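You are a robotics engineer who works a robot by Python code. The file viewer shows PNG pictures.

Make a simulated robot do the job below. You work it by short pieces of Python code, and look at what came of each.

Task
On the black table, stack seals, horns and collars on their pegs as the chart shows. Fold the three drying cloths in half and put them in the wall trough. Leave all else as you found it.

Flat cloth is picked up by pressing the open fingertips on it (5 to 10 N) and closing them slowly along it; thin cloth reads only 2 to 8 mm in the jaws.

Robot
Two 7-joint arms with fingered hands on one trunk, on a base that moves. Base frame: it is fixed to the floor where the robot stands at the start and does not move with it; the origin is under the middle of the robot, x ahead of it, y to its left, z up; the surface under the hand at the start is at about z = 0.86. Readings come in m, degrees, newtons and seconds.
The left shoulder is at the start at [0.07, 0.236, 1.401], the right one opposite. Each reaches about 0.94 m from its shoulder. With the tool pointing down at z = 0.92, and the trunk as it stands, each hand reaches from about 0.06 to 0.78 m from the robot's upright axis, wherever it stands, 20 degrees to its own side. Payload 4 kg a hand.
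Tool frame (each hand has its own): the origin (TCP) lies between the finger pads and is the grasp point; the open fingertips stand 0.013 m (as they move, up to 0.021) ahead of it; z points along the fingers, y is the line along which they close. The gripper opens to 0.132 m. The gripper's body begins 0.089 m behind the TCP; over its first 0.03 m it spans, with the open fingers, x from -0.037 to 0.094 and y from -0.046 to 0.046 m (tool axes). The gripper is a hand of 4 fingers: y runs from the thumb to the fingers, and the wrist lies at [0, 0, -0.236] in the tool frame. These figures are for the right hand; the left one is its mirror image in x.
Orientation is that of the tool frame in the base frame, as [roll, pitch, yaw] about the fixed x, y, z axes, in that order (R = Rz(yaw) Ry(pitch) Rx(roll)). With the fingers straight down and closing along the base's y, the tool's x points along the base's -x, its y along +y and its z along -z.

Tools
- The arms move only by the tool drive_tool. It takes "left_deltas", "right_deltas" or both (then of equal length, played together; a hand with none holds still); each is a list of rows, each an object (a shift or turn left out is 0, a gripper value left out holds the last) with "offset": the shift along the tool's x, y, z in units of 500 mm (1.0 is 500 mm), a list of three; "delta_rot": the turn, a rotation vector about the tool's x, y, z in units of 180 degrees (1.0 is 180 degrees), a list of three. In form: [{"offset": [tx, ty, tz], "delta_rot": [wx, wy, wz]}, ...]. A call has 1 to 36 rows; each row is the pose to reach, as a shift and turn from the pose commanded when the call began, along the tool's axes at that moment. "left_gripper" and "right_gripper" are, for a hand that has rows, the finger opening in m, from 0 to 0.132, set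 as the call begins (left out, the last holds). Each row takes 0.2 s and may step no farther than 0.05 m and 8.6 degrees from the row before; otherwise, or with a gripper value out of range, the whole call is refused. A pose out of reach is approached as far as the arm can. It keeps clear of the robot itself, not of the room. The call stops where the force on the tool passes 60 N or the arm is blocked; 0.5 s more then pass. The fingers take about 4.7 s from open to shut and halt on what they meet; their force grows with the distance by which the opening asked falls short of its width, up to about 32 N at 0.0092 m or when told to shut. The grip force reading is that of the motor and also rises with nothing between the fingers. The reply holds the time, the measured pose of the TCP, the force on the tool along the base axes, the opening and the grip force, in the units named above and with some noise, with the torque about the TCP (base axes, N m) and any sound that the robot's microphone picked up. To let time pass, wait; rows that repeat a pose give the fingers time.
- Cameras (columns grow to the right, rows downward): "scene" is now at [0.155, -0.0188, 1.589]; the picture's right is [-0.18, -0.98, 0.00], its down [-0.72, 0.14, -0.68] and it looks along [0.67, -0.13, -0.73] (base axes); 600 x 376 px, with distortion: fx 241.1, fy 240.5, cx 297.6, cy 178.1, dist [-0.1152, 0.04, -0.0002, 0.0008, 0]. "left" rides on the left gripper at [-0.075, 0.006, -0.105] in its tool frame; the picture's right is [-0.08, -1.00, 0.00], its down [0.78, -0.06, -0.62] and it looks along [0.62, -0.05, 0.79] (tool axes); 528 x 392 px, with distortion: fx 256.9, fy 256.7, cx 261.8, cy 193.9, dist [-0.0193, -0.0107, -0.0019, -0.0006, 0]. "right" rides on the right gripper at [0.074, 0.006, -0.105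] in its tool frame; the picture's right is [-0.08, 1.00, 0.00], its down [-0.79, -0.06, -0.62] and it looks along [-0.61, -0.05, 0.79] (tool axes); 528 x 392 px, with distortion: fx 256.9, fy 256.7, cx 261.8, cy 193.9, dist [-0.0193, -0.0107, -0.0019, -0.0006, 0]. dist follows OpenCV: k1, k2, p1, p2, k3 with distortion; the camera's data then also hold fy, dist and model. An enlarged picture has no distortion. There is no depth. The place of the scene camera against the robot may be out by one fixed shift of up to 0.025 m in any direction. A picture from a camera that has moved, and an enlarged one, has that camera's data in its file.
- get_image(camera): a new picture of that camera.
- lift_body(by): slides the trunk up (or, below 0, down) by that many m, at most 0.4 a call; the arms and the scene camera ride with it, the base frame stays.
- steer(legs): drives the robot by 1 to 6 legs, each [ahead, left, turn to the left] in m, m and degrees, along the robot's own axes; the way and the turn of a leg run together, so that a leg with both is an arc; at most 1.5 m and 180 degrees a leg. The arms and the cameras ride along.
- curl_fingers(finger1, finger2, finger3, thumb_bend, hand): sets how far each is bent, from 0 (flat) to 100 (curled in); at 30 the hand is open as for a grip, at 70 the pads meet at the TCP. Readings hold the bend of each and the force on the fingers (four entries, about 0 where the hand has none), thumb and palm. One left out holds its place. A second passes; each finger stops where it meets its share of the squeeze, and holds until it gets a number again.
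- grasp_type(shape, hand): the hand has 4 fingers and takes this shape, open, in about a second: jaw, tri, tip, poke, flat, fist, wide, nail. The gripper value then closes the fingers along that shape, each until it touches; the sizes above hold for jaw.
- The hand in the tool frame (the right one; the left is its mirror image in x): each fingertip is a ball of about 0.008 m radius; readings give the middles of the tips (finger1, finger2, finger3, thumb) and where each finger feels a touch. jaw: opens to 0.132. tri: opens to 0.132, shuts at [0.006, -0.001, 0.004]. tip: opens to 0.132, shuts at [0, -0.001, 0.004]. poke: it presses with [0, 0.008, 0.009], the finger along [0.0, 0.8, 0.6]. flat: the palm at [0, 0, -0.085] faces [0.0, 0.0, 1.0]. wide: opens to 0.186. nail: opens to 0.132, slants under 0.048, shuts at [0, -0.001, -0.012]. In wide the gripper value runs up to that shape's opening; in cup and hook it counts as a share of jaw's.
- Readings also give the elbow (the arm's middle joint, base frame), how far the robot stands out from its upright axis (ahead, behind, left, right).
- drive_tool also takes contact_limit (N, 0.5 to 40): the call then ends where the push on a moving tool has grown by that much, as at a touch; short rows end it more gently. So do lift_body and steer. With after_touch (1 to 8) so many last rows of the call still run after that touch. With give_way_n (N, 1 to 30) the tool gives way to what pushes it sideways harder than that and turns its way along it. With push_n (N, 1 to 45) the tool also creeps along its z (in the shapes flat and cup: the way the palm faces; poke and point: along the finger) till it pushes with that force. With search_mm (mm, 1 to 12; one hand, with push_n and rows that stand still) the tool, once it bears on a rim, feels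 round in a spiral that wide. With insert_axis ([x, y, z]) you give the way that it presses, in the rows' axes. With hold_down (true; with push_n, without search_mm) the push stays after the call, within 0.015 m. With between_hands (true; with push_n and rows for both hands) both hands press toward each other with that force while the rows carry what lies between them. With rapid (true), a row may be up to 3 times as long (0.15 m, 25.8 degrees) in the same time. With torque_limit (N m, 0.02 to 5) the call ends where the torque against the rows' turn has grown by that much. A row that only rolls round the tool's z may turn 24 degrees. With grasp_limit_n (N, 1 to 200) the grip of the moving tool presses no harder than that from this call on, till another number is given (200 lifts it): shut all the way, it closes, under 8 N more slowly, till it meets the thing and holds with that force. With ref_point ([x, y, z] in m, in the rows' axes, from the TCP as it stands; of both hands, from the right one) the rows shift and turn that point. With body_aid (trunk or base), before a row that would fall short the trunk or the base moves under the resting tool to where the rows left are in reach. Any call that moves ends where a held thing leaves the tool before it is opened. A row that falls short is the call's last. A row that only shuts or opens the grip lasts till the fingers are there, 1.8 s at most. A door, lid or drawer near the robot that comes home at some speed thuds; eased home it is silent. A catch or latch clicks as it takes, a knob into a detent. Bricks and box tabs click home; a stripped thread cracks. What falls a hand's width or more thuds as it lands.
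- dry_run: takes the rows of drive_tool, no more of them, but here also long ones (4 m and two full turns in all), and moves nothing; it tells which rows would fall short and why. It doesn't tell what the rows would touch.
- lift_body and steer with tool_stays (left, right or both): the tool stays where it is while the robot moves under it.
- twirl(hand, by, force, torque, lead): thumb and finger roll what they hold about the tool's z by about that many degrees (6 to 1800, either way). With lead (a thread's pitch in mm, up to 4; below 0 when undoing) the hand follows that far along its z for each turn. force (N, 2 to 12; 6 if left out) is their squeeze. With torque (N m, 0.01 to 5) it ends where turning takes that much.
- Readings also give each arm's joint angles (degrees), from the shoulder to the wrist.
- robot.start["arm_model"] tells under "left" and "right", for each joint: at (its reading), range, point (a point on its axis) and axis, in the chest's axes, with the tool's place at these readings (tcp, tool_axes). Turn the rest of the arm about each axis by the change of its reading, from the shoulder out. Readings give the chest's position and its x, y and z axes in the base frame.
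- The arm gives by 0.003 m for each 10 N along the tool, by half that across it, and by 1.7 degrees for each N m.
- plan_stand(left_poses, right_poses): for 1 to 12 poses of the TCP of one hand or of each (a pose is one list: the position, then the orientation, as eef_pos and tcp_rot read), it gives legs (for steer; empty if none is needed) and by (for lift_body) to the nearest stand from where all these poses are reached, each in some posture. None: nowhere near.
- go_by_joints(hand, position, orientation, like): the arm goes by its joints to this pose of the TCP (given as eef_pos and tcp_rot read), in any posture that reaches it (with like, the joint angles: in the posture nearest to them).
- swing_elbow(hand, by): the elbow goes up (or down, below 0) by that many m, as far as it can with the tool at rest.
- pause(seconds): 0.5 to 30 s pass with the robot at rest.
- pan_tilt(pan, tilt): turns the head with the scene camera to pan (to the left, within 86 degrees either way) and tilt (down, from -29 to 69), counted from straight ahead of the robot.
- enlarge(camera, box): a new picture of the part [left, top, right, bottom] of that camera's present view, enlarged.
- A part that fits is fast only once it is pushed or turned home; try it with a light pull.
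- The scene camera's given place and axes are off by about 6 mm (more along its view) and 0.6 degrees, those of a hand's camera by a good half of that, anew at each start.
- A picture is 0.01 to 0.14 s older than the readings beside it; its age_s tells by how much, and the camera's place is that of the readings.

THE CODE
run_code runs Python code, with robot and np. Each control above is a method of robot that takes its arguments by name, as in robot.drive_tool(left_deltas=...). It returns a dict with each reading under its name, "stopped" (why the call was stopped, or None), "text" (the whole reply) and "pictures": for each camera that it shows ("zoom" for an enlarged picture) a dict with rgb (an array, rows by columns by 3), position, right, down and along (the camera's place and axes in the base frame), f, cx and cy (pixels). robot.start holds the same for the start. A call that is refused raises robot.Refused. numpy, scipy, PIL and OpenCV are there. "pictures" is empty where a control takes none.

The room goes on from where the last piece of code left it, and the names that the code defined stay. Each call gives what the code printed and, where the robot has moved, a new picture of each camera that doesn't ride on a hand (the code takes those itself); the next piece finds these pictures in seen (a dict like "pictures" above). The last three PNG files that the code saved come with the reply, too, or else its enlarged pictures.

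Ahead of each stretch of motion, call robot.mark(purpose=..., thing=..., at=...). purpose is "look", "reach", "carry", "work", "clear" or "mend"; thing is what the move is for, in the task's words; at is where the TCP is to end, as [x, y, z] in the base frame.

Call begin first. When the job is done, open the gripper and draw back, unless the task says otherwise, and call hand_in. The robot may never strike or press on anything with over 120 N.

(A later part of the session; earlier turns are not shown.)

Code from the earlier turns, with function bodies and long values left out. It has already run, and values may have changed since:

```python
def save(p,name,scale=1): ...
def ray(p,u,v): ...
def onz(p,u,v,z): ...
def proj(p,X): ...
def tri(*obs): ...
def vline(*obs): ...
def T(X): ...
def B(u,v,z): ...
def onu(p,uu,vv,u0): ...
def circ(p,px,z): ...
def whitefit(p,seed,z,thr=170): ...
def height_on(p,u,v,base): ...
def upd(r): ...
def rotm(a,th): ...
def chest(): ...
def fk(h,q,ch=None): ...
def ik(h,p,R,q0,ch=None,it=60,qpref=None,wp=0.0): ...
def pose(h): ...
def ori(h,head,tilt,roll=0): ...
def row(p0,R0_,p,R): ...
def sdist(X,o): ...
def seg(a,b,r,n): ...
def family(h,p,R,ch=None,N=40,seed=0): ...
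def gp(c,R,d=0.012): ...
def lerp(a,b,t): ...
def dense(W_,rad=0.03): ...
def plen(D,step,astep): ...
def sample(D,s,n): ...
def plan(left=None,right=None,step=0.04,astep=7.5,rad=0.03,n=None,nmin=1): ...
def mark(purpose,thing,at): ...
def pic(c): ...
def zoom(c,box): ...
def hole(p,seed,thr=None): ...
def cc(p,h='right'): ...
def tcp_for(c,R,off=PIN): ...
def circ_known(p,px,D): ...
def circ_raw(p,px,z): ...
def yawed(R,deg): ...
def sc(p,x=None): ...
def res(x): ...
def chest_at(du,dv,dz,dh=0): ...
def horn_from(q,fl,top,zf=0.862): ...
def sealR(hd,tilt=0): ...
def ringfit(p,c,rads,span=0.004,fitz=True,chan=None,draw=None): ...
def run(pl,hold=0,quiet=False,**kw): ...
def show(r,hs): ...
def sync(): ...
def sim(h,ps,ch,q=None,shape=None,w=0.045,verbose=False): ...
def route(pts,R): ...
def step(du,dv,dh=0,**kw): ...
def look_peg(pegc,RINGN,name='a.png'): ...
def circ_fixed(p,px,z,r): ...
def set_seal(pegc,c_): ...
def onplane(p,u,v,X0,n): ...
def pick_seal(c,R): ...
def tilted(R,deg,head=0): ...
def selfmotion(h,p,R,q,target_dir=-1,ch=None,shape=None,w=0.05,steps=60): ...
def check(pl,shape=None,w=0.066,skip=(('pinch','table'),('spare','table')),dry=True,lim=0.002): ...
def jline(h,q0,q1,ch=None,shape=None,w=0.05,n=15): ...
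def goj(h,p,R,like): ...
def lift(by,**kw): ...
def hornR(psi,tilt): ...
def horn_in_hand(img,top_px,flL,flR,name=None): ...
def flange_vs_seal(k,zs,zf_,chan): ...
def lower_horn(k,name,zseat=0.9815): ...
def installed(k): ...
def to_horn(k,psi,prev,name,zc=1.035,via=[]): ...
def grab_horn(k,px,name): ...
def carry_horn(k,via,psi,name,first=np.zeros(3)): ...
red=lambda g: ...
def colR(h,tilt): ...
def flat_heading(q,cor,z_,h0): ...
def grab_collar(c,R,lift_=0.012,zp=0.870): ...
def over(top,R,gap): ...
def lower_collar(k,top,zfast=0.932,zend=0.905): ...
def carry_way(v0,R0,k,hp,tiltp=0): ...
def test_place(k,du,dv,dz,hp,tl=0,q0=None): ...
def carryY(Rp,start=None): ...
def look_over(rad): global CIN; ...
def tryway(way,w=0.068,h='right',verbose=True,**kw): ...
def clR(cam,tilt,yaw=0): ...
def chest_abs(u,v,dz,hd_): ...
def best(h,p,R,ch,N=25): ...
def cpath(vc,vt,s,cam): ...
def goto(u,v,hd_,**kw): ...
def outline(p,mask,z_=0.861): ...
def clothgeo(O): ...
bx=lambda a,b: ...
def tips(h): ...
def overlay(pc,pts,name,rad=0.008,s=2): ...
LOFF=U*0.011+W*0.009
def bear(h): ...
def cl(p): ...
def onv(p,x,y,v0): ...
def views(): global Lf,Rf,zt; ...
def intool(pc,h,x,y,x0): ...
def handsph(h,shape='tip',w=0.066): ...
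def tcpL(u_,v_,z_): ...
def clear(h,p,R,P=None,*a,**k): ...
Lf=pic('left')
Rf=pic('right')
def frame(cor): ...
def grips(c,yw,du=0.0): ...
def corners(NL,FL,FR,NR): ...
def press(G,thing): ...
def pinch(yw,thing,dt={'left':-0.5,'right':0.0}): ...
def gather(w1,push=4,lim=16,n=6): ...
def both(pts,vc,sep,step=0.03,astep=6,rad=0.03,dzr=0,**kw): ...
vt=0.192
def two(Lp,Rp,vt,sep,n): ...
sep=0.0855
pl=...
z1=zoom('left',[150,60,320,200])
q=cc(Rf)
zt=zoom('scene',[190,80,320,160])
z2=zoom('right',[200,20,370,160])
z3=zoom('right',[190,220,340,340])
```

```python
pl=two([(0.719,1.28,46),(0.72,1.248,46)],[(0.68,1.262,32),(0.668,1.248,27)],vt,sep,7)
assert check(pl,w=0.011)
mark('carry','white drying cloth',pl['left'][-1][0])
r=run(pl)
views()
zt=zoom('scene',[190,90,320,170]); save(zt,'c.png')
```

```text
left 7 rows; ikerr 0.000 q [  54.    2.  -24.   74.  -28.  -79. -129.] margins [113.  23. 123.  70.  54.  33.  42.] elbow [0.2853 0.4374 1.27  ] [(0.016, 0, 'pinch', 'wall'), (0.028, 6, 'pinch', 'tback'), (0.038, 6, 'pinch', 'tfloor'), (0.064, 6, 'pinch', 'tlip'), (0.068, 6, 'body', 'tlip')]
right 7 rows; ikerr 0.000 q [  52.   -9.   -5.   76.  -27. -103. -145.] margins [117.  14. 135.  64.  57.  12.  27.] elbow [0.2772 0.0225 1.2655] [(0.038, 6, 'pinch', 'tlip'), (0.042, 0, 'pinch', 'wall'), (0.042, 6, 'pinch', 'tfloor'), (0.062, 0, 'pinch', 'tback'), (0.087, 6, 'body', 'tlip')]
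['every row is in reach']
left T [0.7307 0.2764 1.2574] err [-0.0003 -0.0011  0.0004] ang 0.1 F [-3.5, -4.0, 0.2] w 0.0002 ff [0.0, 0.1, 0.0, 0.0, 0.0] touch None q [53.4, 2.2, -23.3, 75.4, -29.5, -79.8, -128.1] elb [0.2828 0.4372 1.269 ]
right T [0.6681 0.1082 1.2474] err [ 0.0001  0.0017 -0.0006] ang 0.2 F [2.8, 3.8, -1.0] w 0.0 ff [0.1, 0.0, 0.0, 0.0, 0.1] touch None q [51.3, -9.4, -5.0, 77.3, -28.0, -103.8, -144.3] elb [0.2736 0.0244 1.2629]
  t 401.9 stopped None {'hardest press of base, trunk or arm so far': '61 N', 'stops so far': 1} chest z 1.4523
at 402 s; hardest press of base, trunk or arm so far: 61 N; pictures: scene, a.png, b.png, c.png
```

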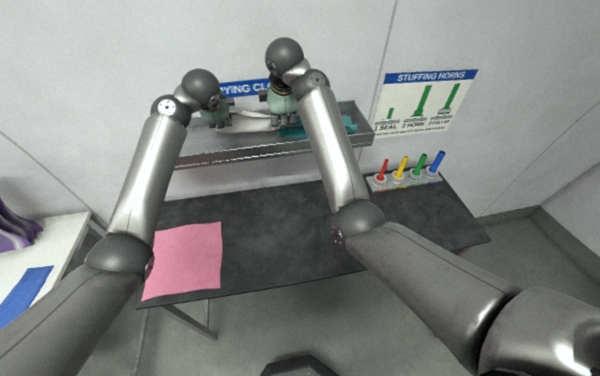

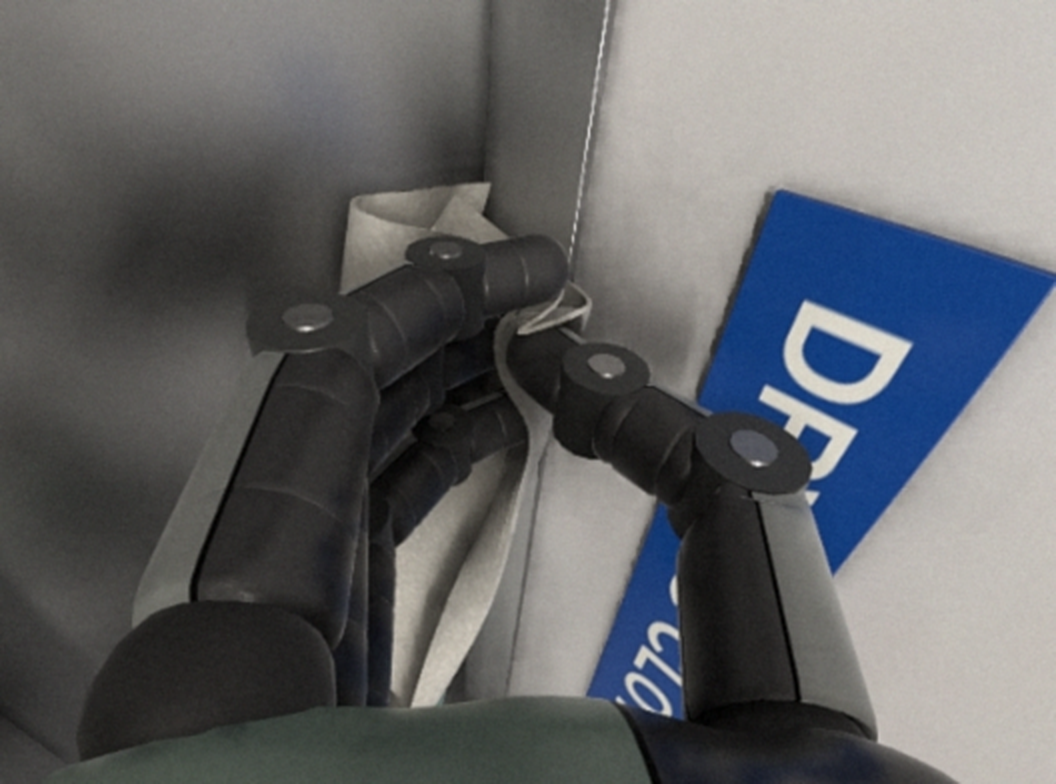

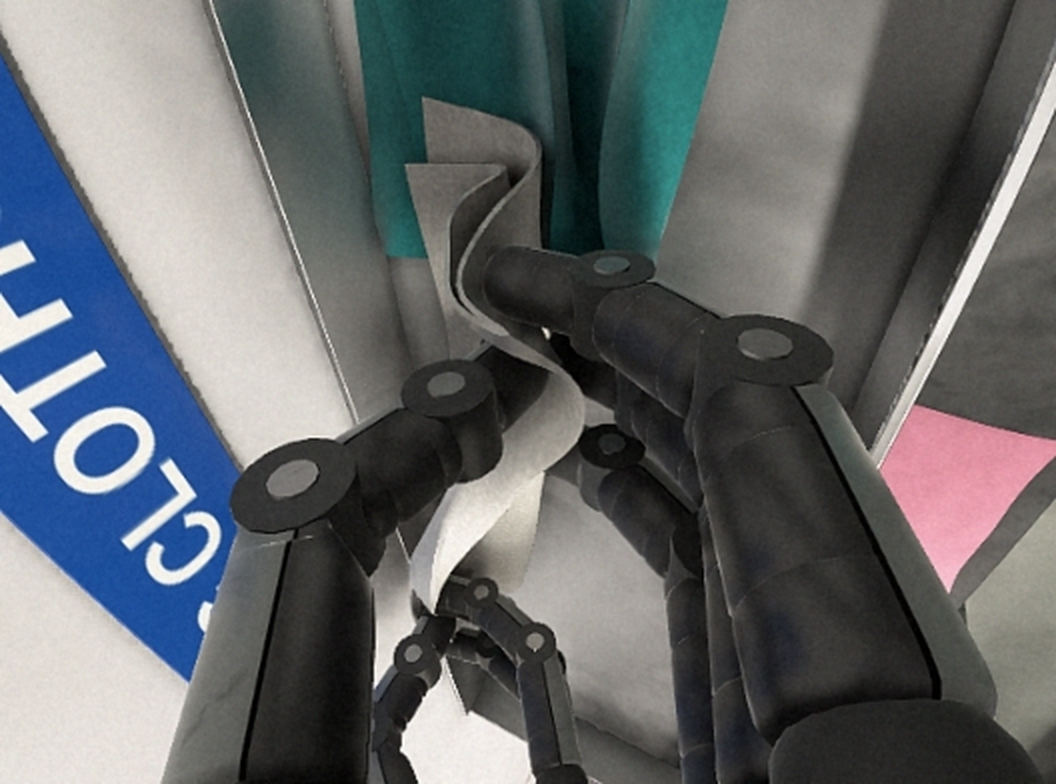

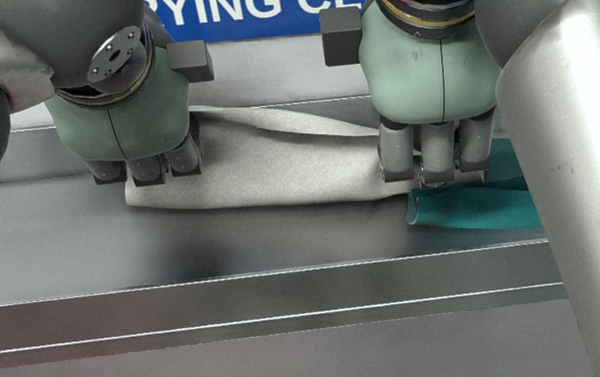

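```python
q=cl(Lf)
for z_ in (1.191,1.20,1.21): print('top',T(onz(q,457/2-.25,194/2-.25,z_)))
print('bottom',T(onz(q,490/2-.25,183/2-.25,1.189)),'loop',T(onz(q,349/2-.25,205/2-.25,1.198)))
pl=two([(0.712,1.232,42),(0.698,1.218,35)],[(0.658,1.241,23),(0.648,1.235,20)],vt,0.0835,5)
assert check(pl,w=0.011)
mark('carry','white drying cloth',pl['left'][-1][0])
r=run(pl)
views()
zt=zoom('scene',[190,90,320,170]); save(zt,'c.png')
```

```text
top [0.7472 0.2983 1.191 ]
top [0.7396 0.3021 1.2   ]
top [0.7312 0.3063 1.21  ]
bottom [0.7632 0.2987 1.189 ] loop [0.706  0.3047 1.198 ]
left 5 rows; ikerr 0.000 q [  54.   -4.  -15.   69.  -34.  -88. -131.] margins [116.  19. 124.  67.  50.  27.  41.] elbow [0.2849 0.4057 1.272 ] [(0.01, 4, 'pinch', 'tfloor'), (0.023, 0, 'pinch', 'wall'), (0.025, 1, 'pinch', 'tback'), (0.039, 4, 'pinch', 'tlip'), (0.052, 4, 'body', 'tlip')]
right 5 rows; ikerr 0.000 q [  52.  -12.   -2.   74.  -27. -109. -146.] margins [118.  11. 142.  69.  56.   6.  26.] elbow [0.2768 0.0356 1.2696] [(0.019, 4, 'pinch', 'tlip'), (0.03, 4, 'pinch', 'tfloor'), (0.066, 0, 'pinch', 'wall'), (0.07, 0, 'pinch', 'tback'), (0.083, 3, 'body', 'tlip')]
['every row is in reach']
left T [0.7092 0.2763 1.2277] err [0.0002 0.0008 0.0007] ang 0.4 F [-3.0, -3.5, 2.1] w 0.0002 ff [0.0, 0.1, 0.0, 0.0, 0.0] touch None q [52.9, -3.6, -14.4, 71.0, -34.6, -88.3, -130.8] elb [0.2815 0.4062 1.268 ]
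right T [0.6475 0.1078 1.2351] err [-0.0005 -0.0007  0.0001] ang 0.3 F [3.0, 4.0, -1.4] w 0.0 ff [0.0, 0.0, 0.0, 0.0, 0.0] touch None q [51.8, -11.9, -1.7, 75.3, -27.6, -110.0, -146.1] elb [0.2735 0.0374 1.2679]
  t 403.5 stopped None {'hardest press of base, trunk or arm so far': '61 N', 'stops so far': 1} chest z 1.4523
at 406 s; hardest press of base, trunk or arm so far: 61 N; pictures: scene, a.png, b.png, c.png
```

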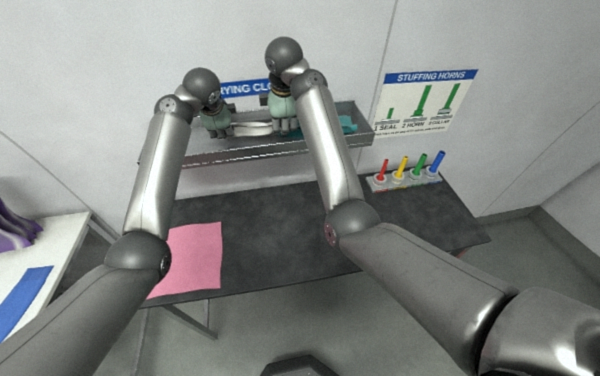

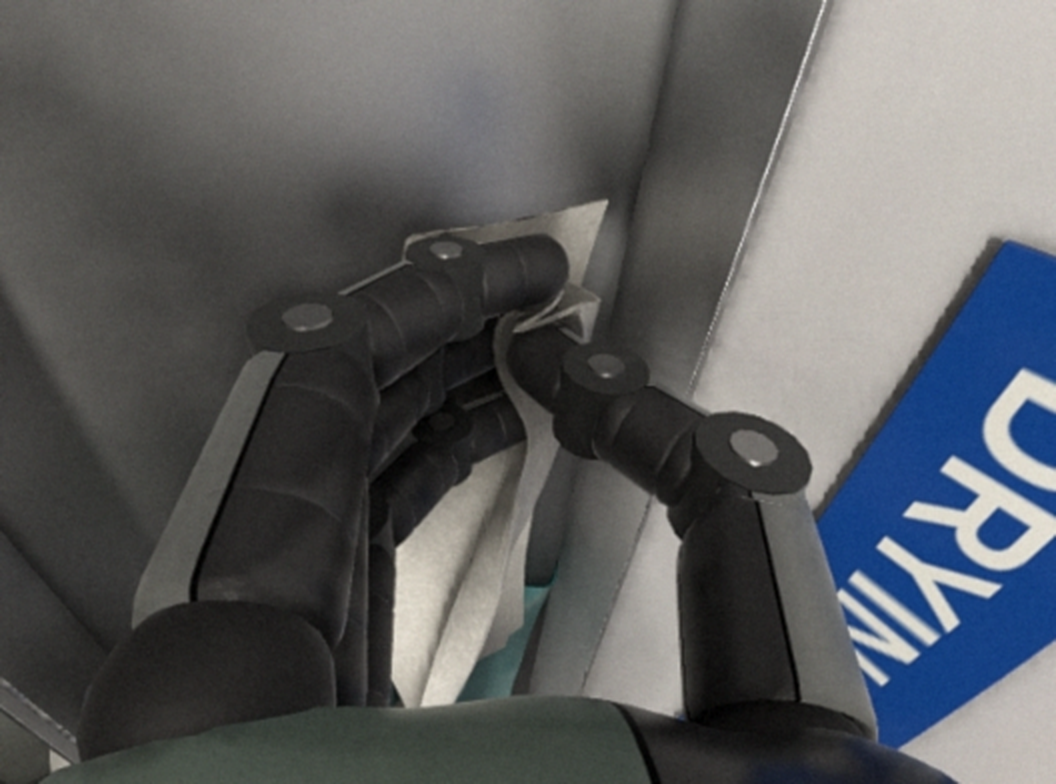

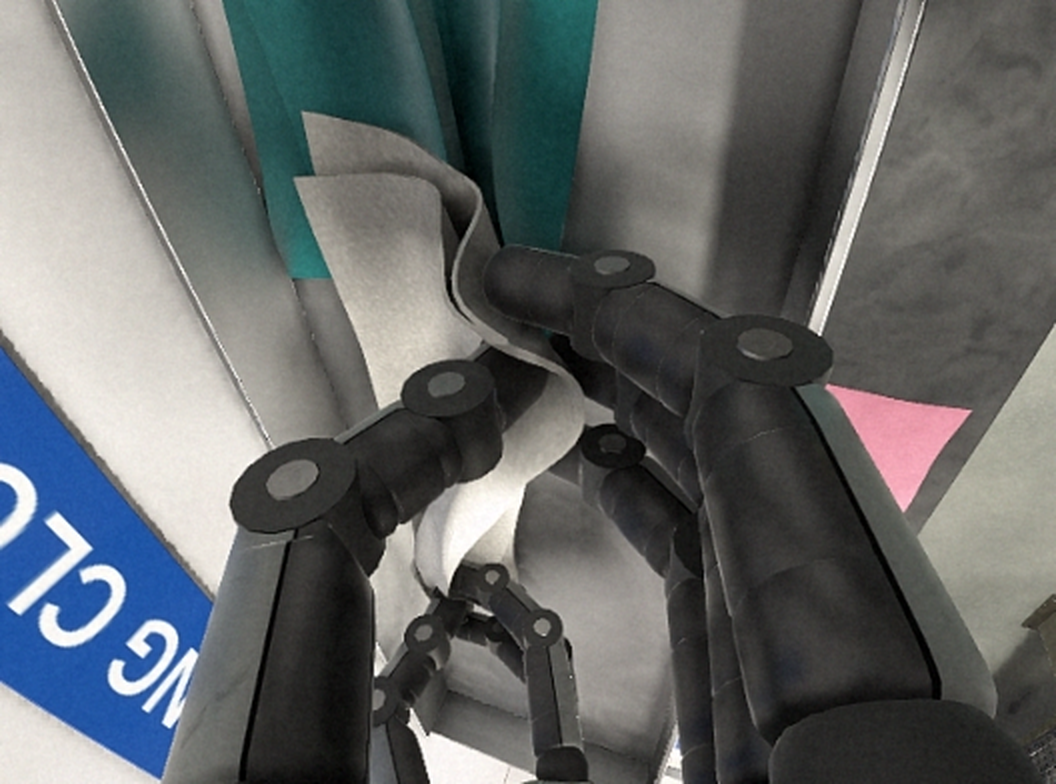

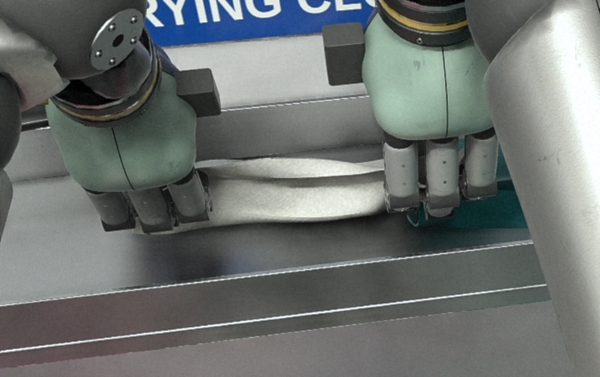

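```python
z1=zoom('left',[190,85,330,195]); save(z1,'a.png',2)
z2=zoom('right',[160,250,280,345]); save(z2,'b.png',2)
q=cl(Lf)
print('bottom',T(onz(q,607/2-.25,200/2-.25,1.189)),'loop',T(onz(q,405/2-.25,242/2-.25,1.195)),[T(onz(q,598/2-.25,298/2-.25,z_)) for z_ in (1.2,1.21,1.22)])
print([T(t-LOFF) for t in tips('left')] if not isinstance(tips('left'),dict) else tips('left'))
```

```text
bottom [0.7485 0.3021 1.189 ] loop [0.6796 0.3031 1.195 ] [array([0.7407, 0.2759, 1.2   ]), array([0.73  , 0.2834, 1.21  ]), array([0.7193, 0.2909, 1.22  ])]
[array([0.6984, 0.2996, 1.2164]), array([0.6919, 0.2764, 1.2061]), array([0.6962, 0.2527, 1.2136]), array([0.7006, 0.2768, 1.2199])]
at 409 s; hardest press of base, trunk or arm so far: 61 N; pictures: a.png, b.png
```

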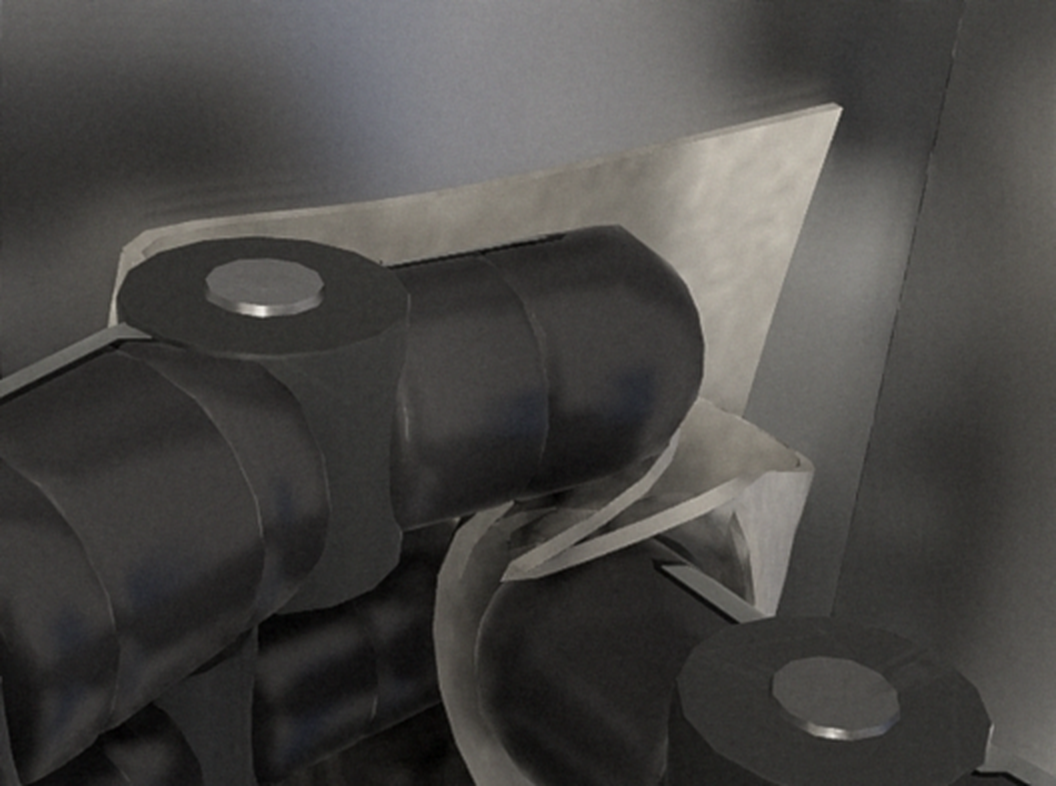

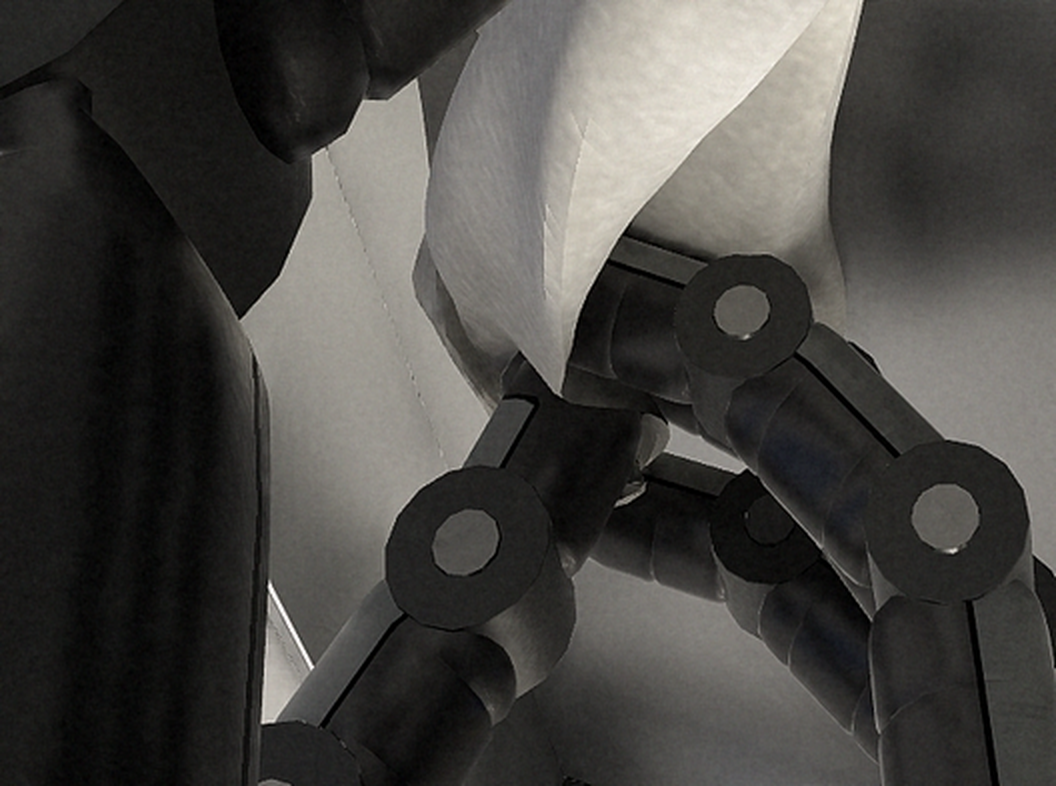

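```python
q=cl(z1)
for nm,(x,y) in dict(bc=(838,105),a=(620,228),b=(700,340),c=(690,410),d=(480,255),e=(400,265),f=(150,230)).items(): print(nm,T(onz(q,x/2-.25,y/2-.25,1.191)))
for z_ in (1.205,1.21,1.215,1.22): print(z_,'kink',T(onz(q,810/2,465/2,z_)),'crease',T(onz(q,505/2,575/2,z_+0.012)),'vanish',T(onz(q,700/2,400/2,z_-0.012)))
zt=zoom('scene',[200,110,260,150]); save(zt,'c.png')
```

```text
bc [0.7467 0.303  1.191 ]
a [0.7245 0.296  1.191 ]
b [0.7348 0.2843 1.191 ]
c [0.7348 0.2776 1.191 ]
d [0.7109 0.2961 1.191 ]
e [0.7037 0.2966 1.191 ]
f [0.6838 0.3026 1.191 ]
1.205 kink [0.7365 0.2784 1.205 ] crease [0.6961 0.2861 1.217 ] vanish [0.734  0.2796 1.193 ]
1.21 kink [0.7311 0.2822 1.21  ] crease [0.6924 0.29   1.222 ] vanish [0.7294 0.2829 1.198 ]
1.215 kink [0.7257 0.286  1.215 ] crease [0.6886 0.2939 1.227 ] vanish [0.7247 0.2862 1.203 ]
1.22 kink [0.7203 0.2898 1.22  ] crease [0.6849 0.2977 1.232 ] vanish [0.72   0.2895 1.208 ]
at 410 s; hardest press of base, trunk or arm so far: 61 N; pictures: c.png
```

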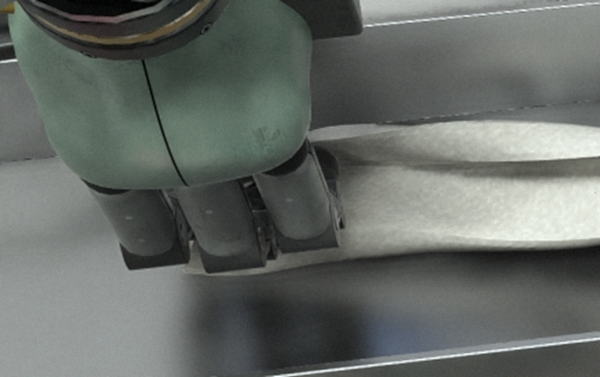

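```python
pl=two([(0.706,1.255,42),(0.724,1.282,51),(0.735,1.28,56)],[(0.664,1.25,27),(0.688,1.268,35),(0.696,1.27,38)],vt,0.0815,9)
assert check(pl,w=0.008)
mark('mend','white drying cloth',pl['left'][-1][0])
r=run(pl)
views()
z1=zoom('left',[150,50,320,190]); save(z1,'c.png',2)
```

```text
left 9 rows; ikerr 0.000 q [  56.    8.  -34.   77.  -23.  -71. -124.] margins [114.  20. 113.  67.  50.  28.  41.] elbow [0.2892 0.47   1.2809] [(0.008, 8, 'pinch', 'wall'), (0.018, 0, 'pinch', 'tfloor'), (0.035, 1, 'pinch', 'tback'), (0.042, 0, 'pinch', 'tlip'), (0.056, 0, 'body', 'tlip')]
right 9 rows; ikerr 0.000 q [  52.   -4.  -12.   78.  -28.  -93. -140.] margins [118.  12. 135.  66.  56.   7.  26.] elbow [ 0.2781 -0.0021  1.2619] [(0.023, 0, 'pinch', 'tlip'), (0.033, 0, 'pinch', 'tfloor'), (0.041, 8, 'pinch', 'wall'), (0.058, 8, 'pinch', 'tback'), (0.084, 0, 'body', 'tlip')]
['every row is in reach']
left T [0.7464 0.2745 1.2874] err [ 0.0004  0.001  -0.0016] ang 0.7 F [-1.5, -0.5, -0.1] w 0.0 ff [0.0, 0.0, 0.0, 0.1, 0.1] touch None q [56.0, 8.6, -34.1, 78.3, -23.8, -72.5, -122.7] elb [0.2886 0.4703 1.2811]
right T [0.696  0.109  1.2705] err [ 0.     -0.0015  0.0005] ang 0.4 F [0.7, 0.6, -0.2] w 0.0 ff [0.0, 0.0, 0.0, 0.0, 0.1] touch None q [51.1, -4.4, -11.7, 79.9, -28.4, -93.8, -139.0] elb [ 0.276  -0.0028  1.2599]
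  t 411.9 stopped None {'hardest press of base, trunk or arm so far': '61 N', 'stops so far': 1} chest z 1.4523
at 412 s; hardest press of base, trunk or arm so far: 61 N; pictures: scene, a.png, b.png, c.png
```

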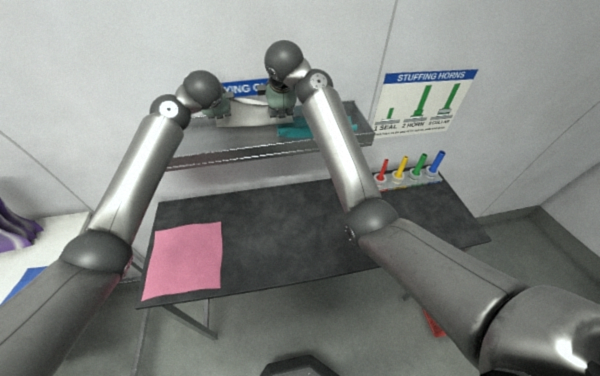

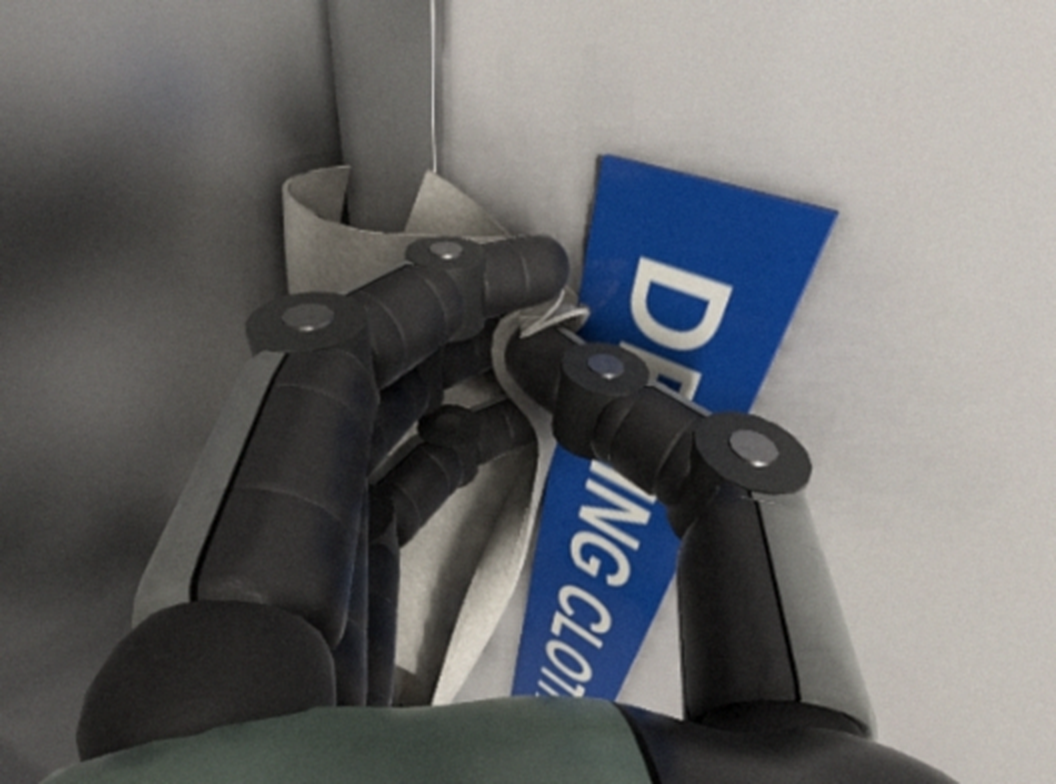

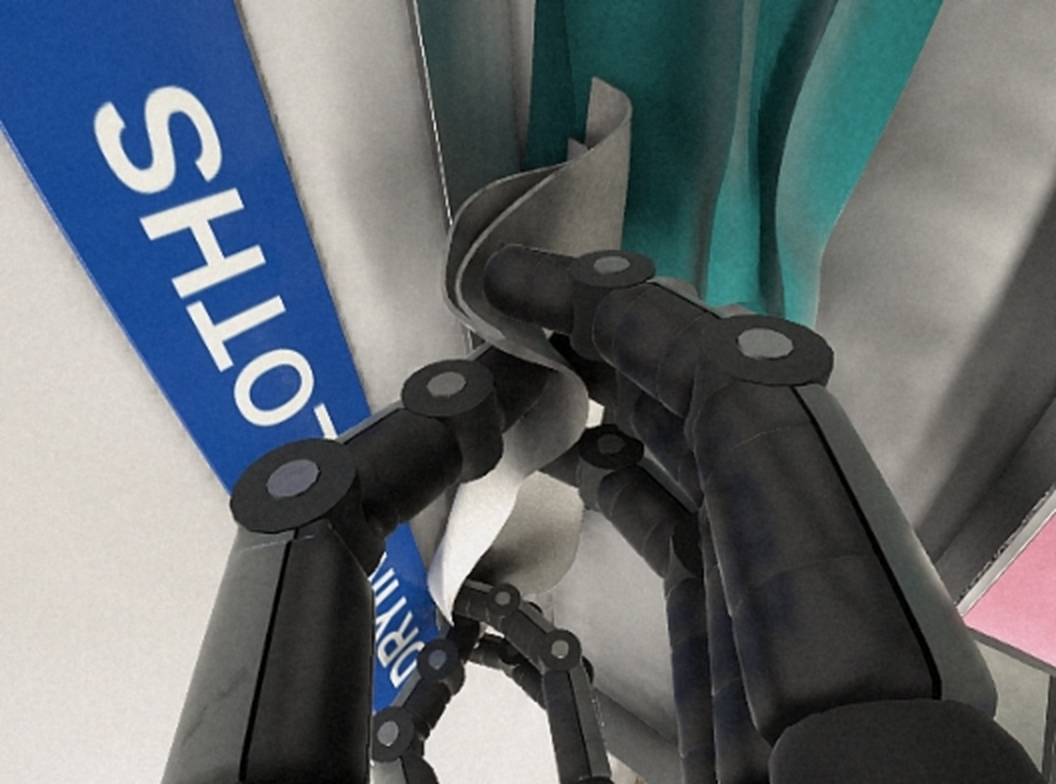

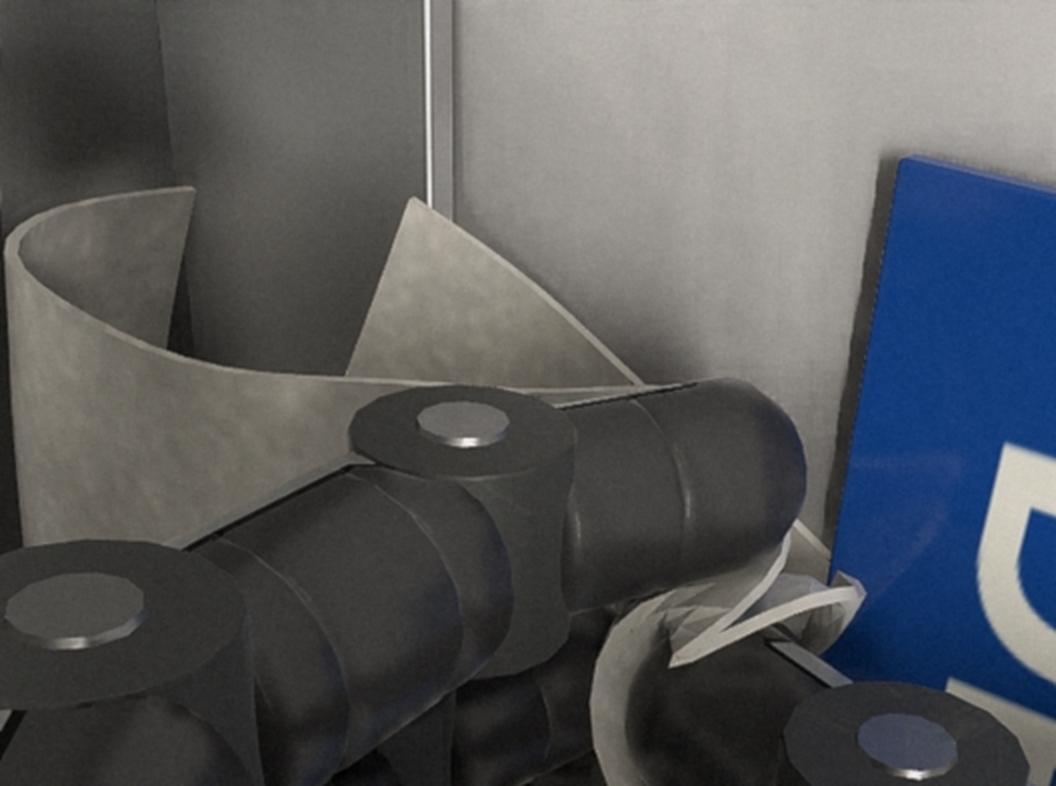

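```python
q=cl(Lf)
for u_ in (0.745,0.755,0.76): print('top',T(onu(q,429/2-.25,171/2-.25,u_)))
print('bottom',T(onz(q,350/2-.25,166/2-.25,1.189)))
pl=two([(0.735,1.236,56)],[(0.688,1.255,34)],vt,0.0815,6)
assert check(pl,w=0.008,lim=0.001)
mark('carry','white drying cloth',pl['left'][-1][0])
r=run(pl)
views()
z1=zoom('left',[150,50,320,190]); save(z1,'c.png',2)
```

```text
top [0.745  0.3114 1.2399]
top [0.755  0.3077 1.2305]
top [0.76   0.3058 1.2258]
bottom [0.7619 0.2992 1.189 ]
left 6 rows; ikerr 0.000 q [  54.   11.  -40.   77.  -19.  -67. -122.] margins [114.  32. 107.  67.  61.  44.  49.] elbow [0.2816 0.4829 1.271 ] [(0.008, 0, 'pinch', 'wall'), (0.011, 5, 'pinch', 'tback'), (0.022, 5, 'pinch', 'tfloor'), (0.048, 5, 'body', 'tlip'), (0.061, 5, 'pinch', 'tlip')]
right 6 rows; ikerr 0.000 q [  52.   -6.  -10.   77.  -29.  -96. -140.] margins [118.  17. 135.  66.  55.  19.  32.] elbow [0.2771 0.0063 1.262 ] [(0.042, 0, 'pinch', 'wall'), (0.048, 5, 'pinch', 'tfloor'), (0.049, 5, 'pinch', 'tlip'), (0.055, 3, 'pinch', 'tback'), (0.086, 5, 'body', 'tlip')]
['every row is in reach']
left T [0.7456 0.2733 1.2462] err [-0.0004 -0.0002  0.0012] ang 0.6 F [-2.4, -1.3, 1.9] w 0.0 ff [0.0, 0.0, 0.0, 0.0, 0.1] touch None q [53.6, 11.4, -39.8, 78.5, -18.1, -67.7, -122.8] elb [0.2781 0.4848 1.2681]
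right T [0.6878 0.1109 1.2557] err [-0.0002  0.0004  0.0007] ang 0.3 F [1.2, 1.2, -1.0] w 0.0 ff [0.0, 0.1, 0.0, 0.0, 0.0] touch None q [51.1, -6.1, -9.7, 78.2, -29.1, -96.6, -140.2] elb [0.2751 0.0074 1.26  ]
  t 413.4 stopped None {'hardest press of base, trunk or arm so far': '61 N', 'stops so far': 1} chest z 1.4521
at 414 s; hardest press of base, trunk or arm so far: 61 N; pictures: scene, a.png, b.png, c.png
```

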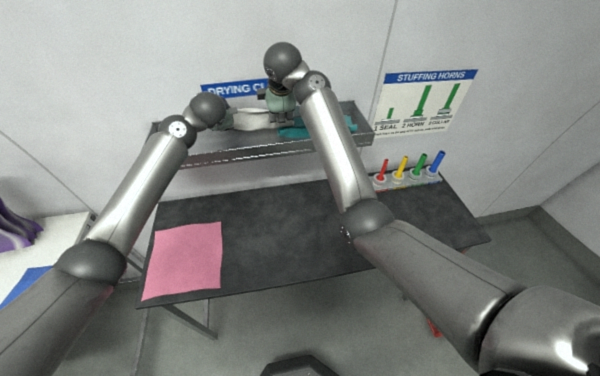

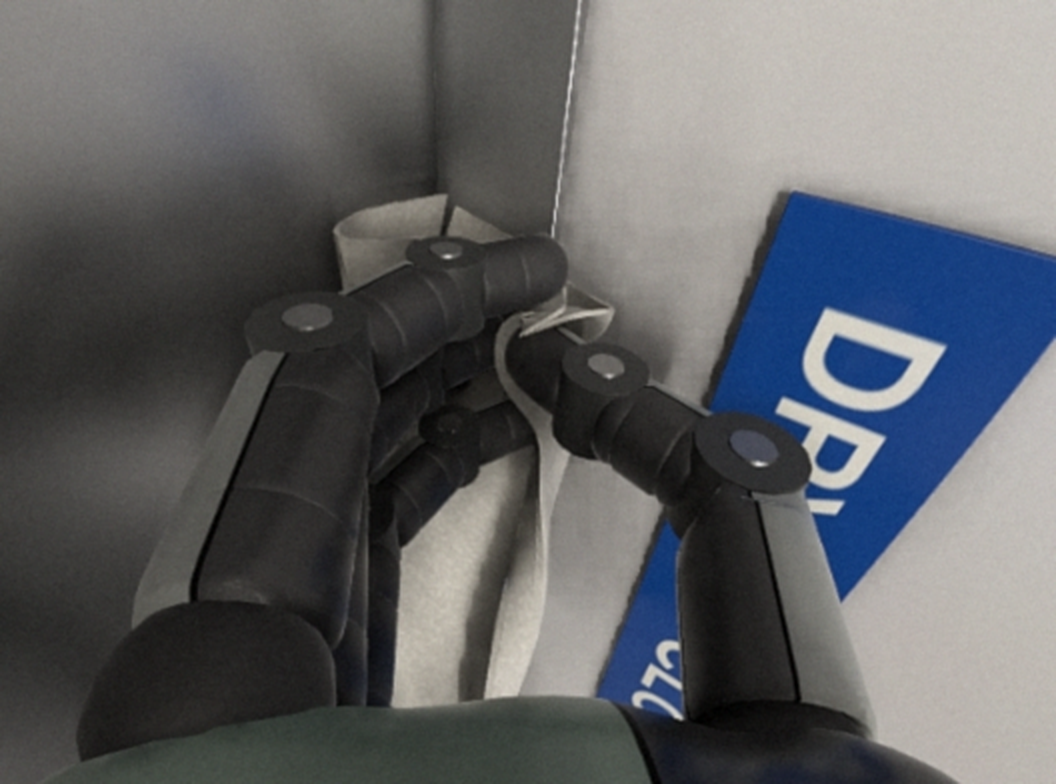

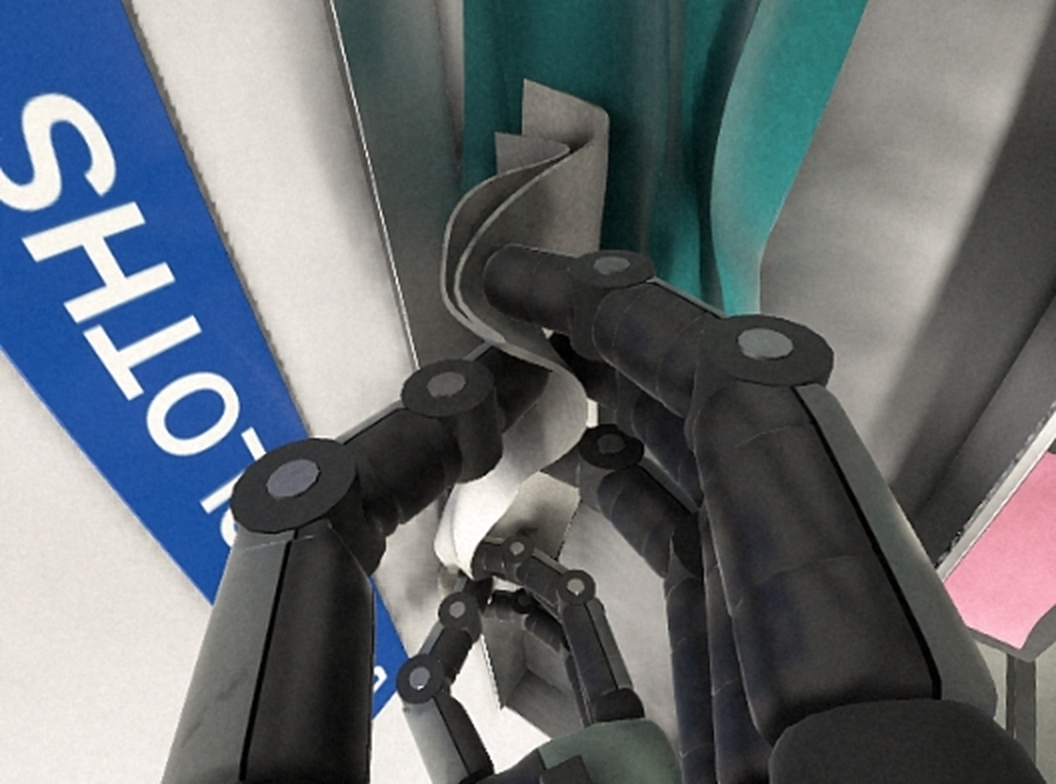

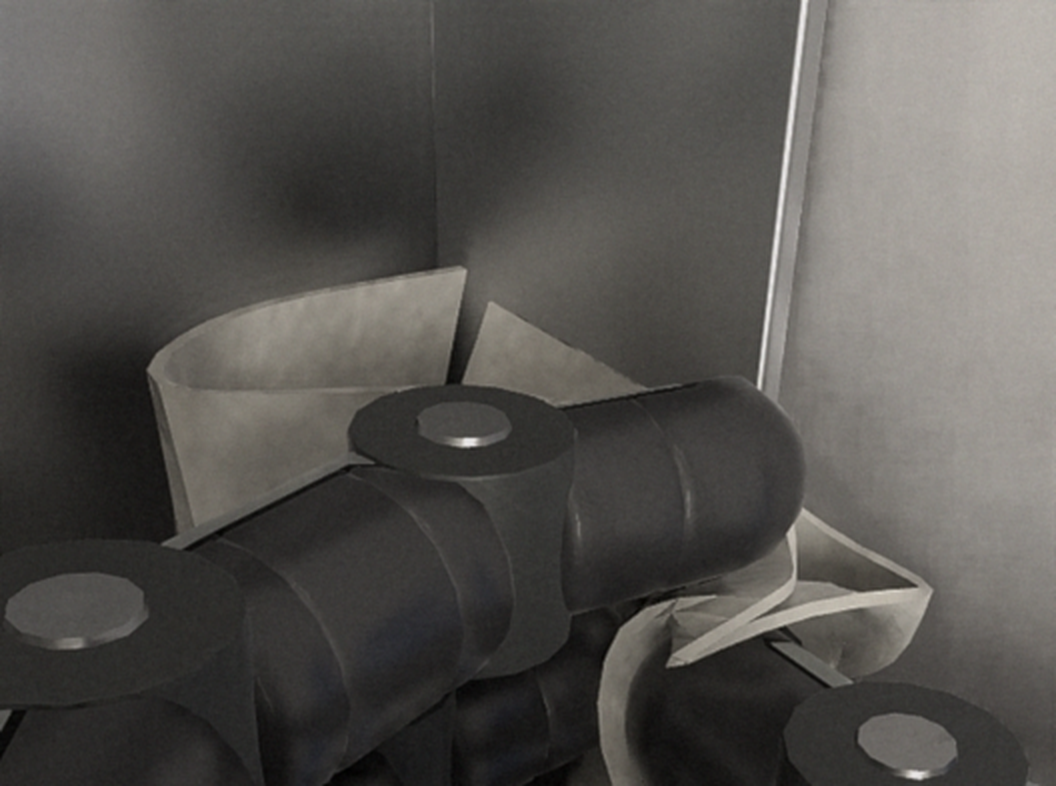

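```python
pl=two([(0.731,1.229,56),(0.715,1.226,52),(0.704,1.224,48)],[(0.683,1.251,32),(0.67,1.245,28),(0.661,1.241,25)],vt,0.0815,5)
assert check(pl,w=0.008,lim=0.001)
mark('carry','white drying cloth',pl['left'][-1][0])
r=run(pl)
views()
z1=zoom('left',[170,60,340,200]); save(z1,'c.png',2)
```

```text
left 5 rows; ikerr 0.000 q [  50.    6.  -29.   79.  -28.  -77. -124.] margins [116.  29. 107.  65.  56.  38.  48.] elbow [0.2716 0.4563 1.2514] [(0.01, 0, 'pinch', 'tback'), (0.011, 0, 'pinch', 'wall'), (0.013, 2, 'pinch', 'tfloor'), (0.035, 2, 'body', 'tlip'), (0.037, 4, 'pinch', 'tlip')]
right 5 rows; ikerr 0.000 q [  52.  -10.   -4.   75.  -29. -105. -143.] margins [118.  13. 138.  68.  55.  10.  29.] elbow [0.2756 0.0281 1.266 ] [(0.03, 4, 'pinch', 'tlip'), (0.036, 4, 'pinch', 'tfloor'), (0.05, 0, 'pinch', 'wall'), (0.057, 0, 'pinch', 'tback'), (0.083, 2, 'body', 'tlip')]
['every row is in reach']
left T [0.7155 0.2742 1.2318] err [ 0.0005  0.0007 -0.0012] ang 0.4 F [-0.7, -0.9, 0.5] w 0.0 ff [0.0, 0.1, 0.0, 0.0, 0.1] touch None q [49.8, 5.7, -27.8, 80.2, -29.3, -77.5, -123.7] elb [0.2696 0.4562 1.2501]
right T [0.6609 0.1103 1.2409] err [-0.0001 -0.0002 -0.0001] ang 0.1 F [0.6, 0.4, -0.8] w 0.0 ff [0.0, 0.0, 0.0, 0.1, 0.0] touch None q [51.2, -10.4, -3.8, 76.8, -29.6, -105.5, -143.1] elb [0.2727 0.029  1.2628]
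  t 415.4 stopped None {'hardest press of base, trunk or arm so far': '61 N', 'stops so far': 1} chest z 1.452
at 416 s; hardest press of base, trunk or arm so far: 61 N; pictures: scene, a.png, b.png, c.png
```

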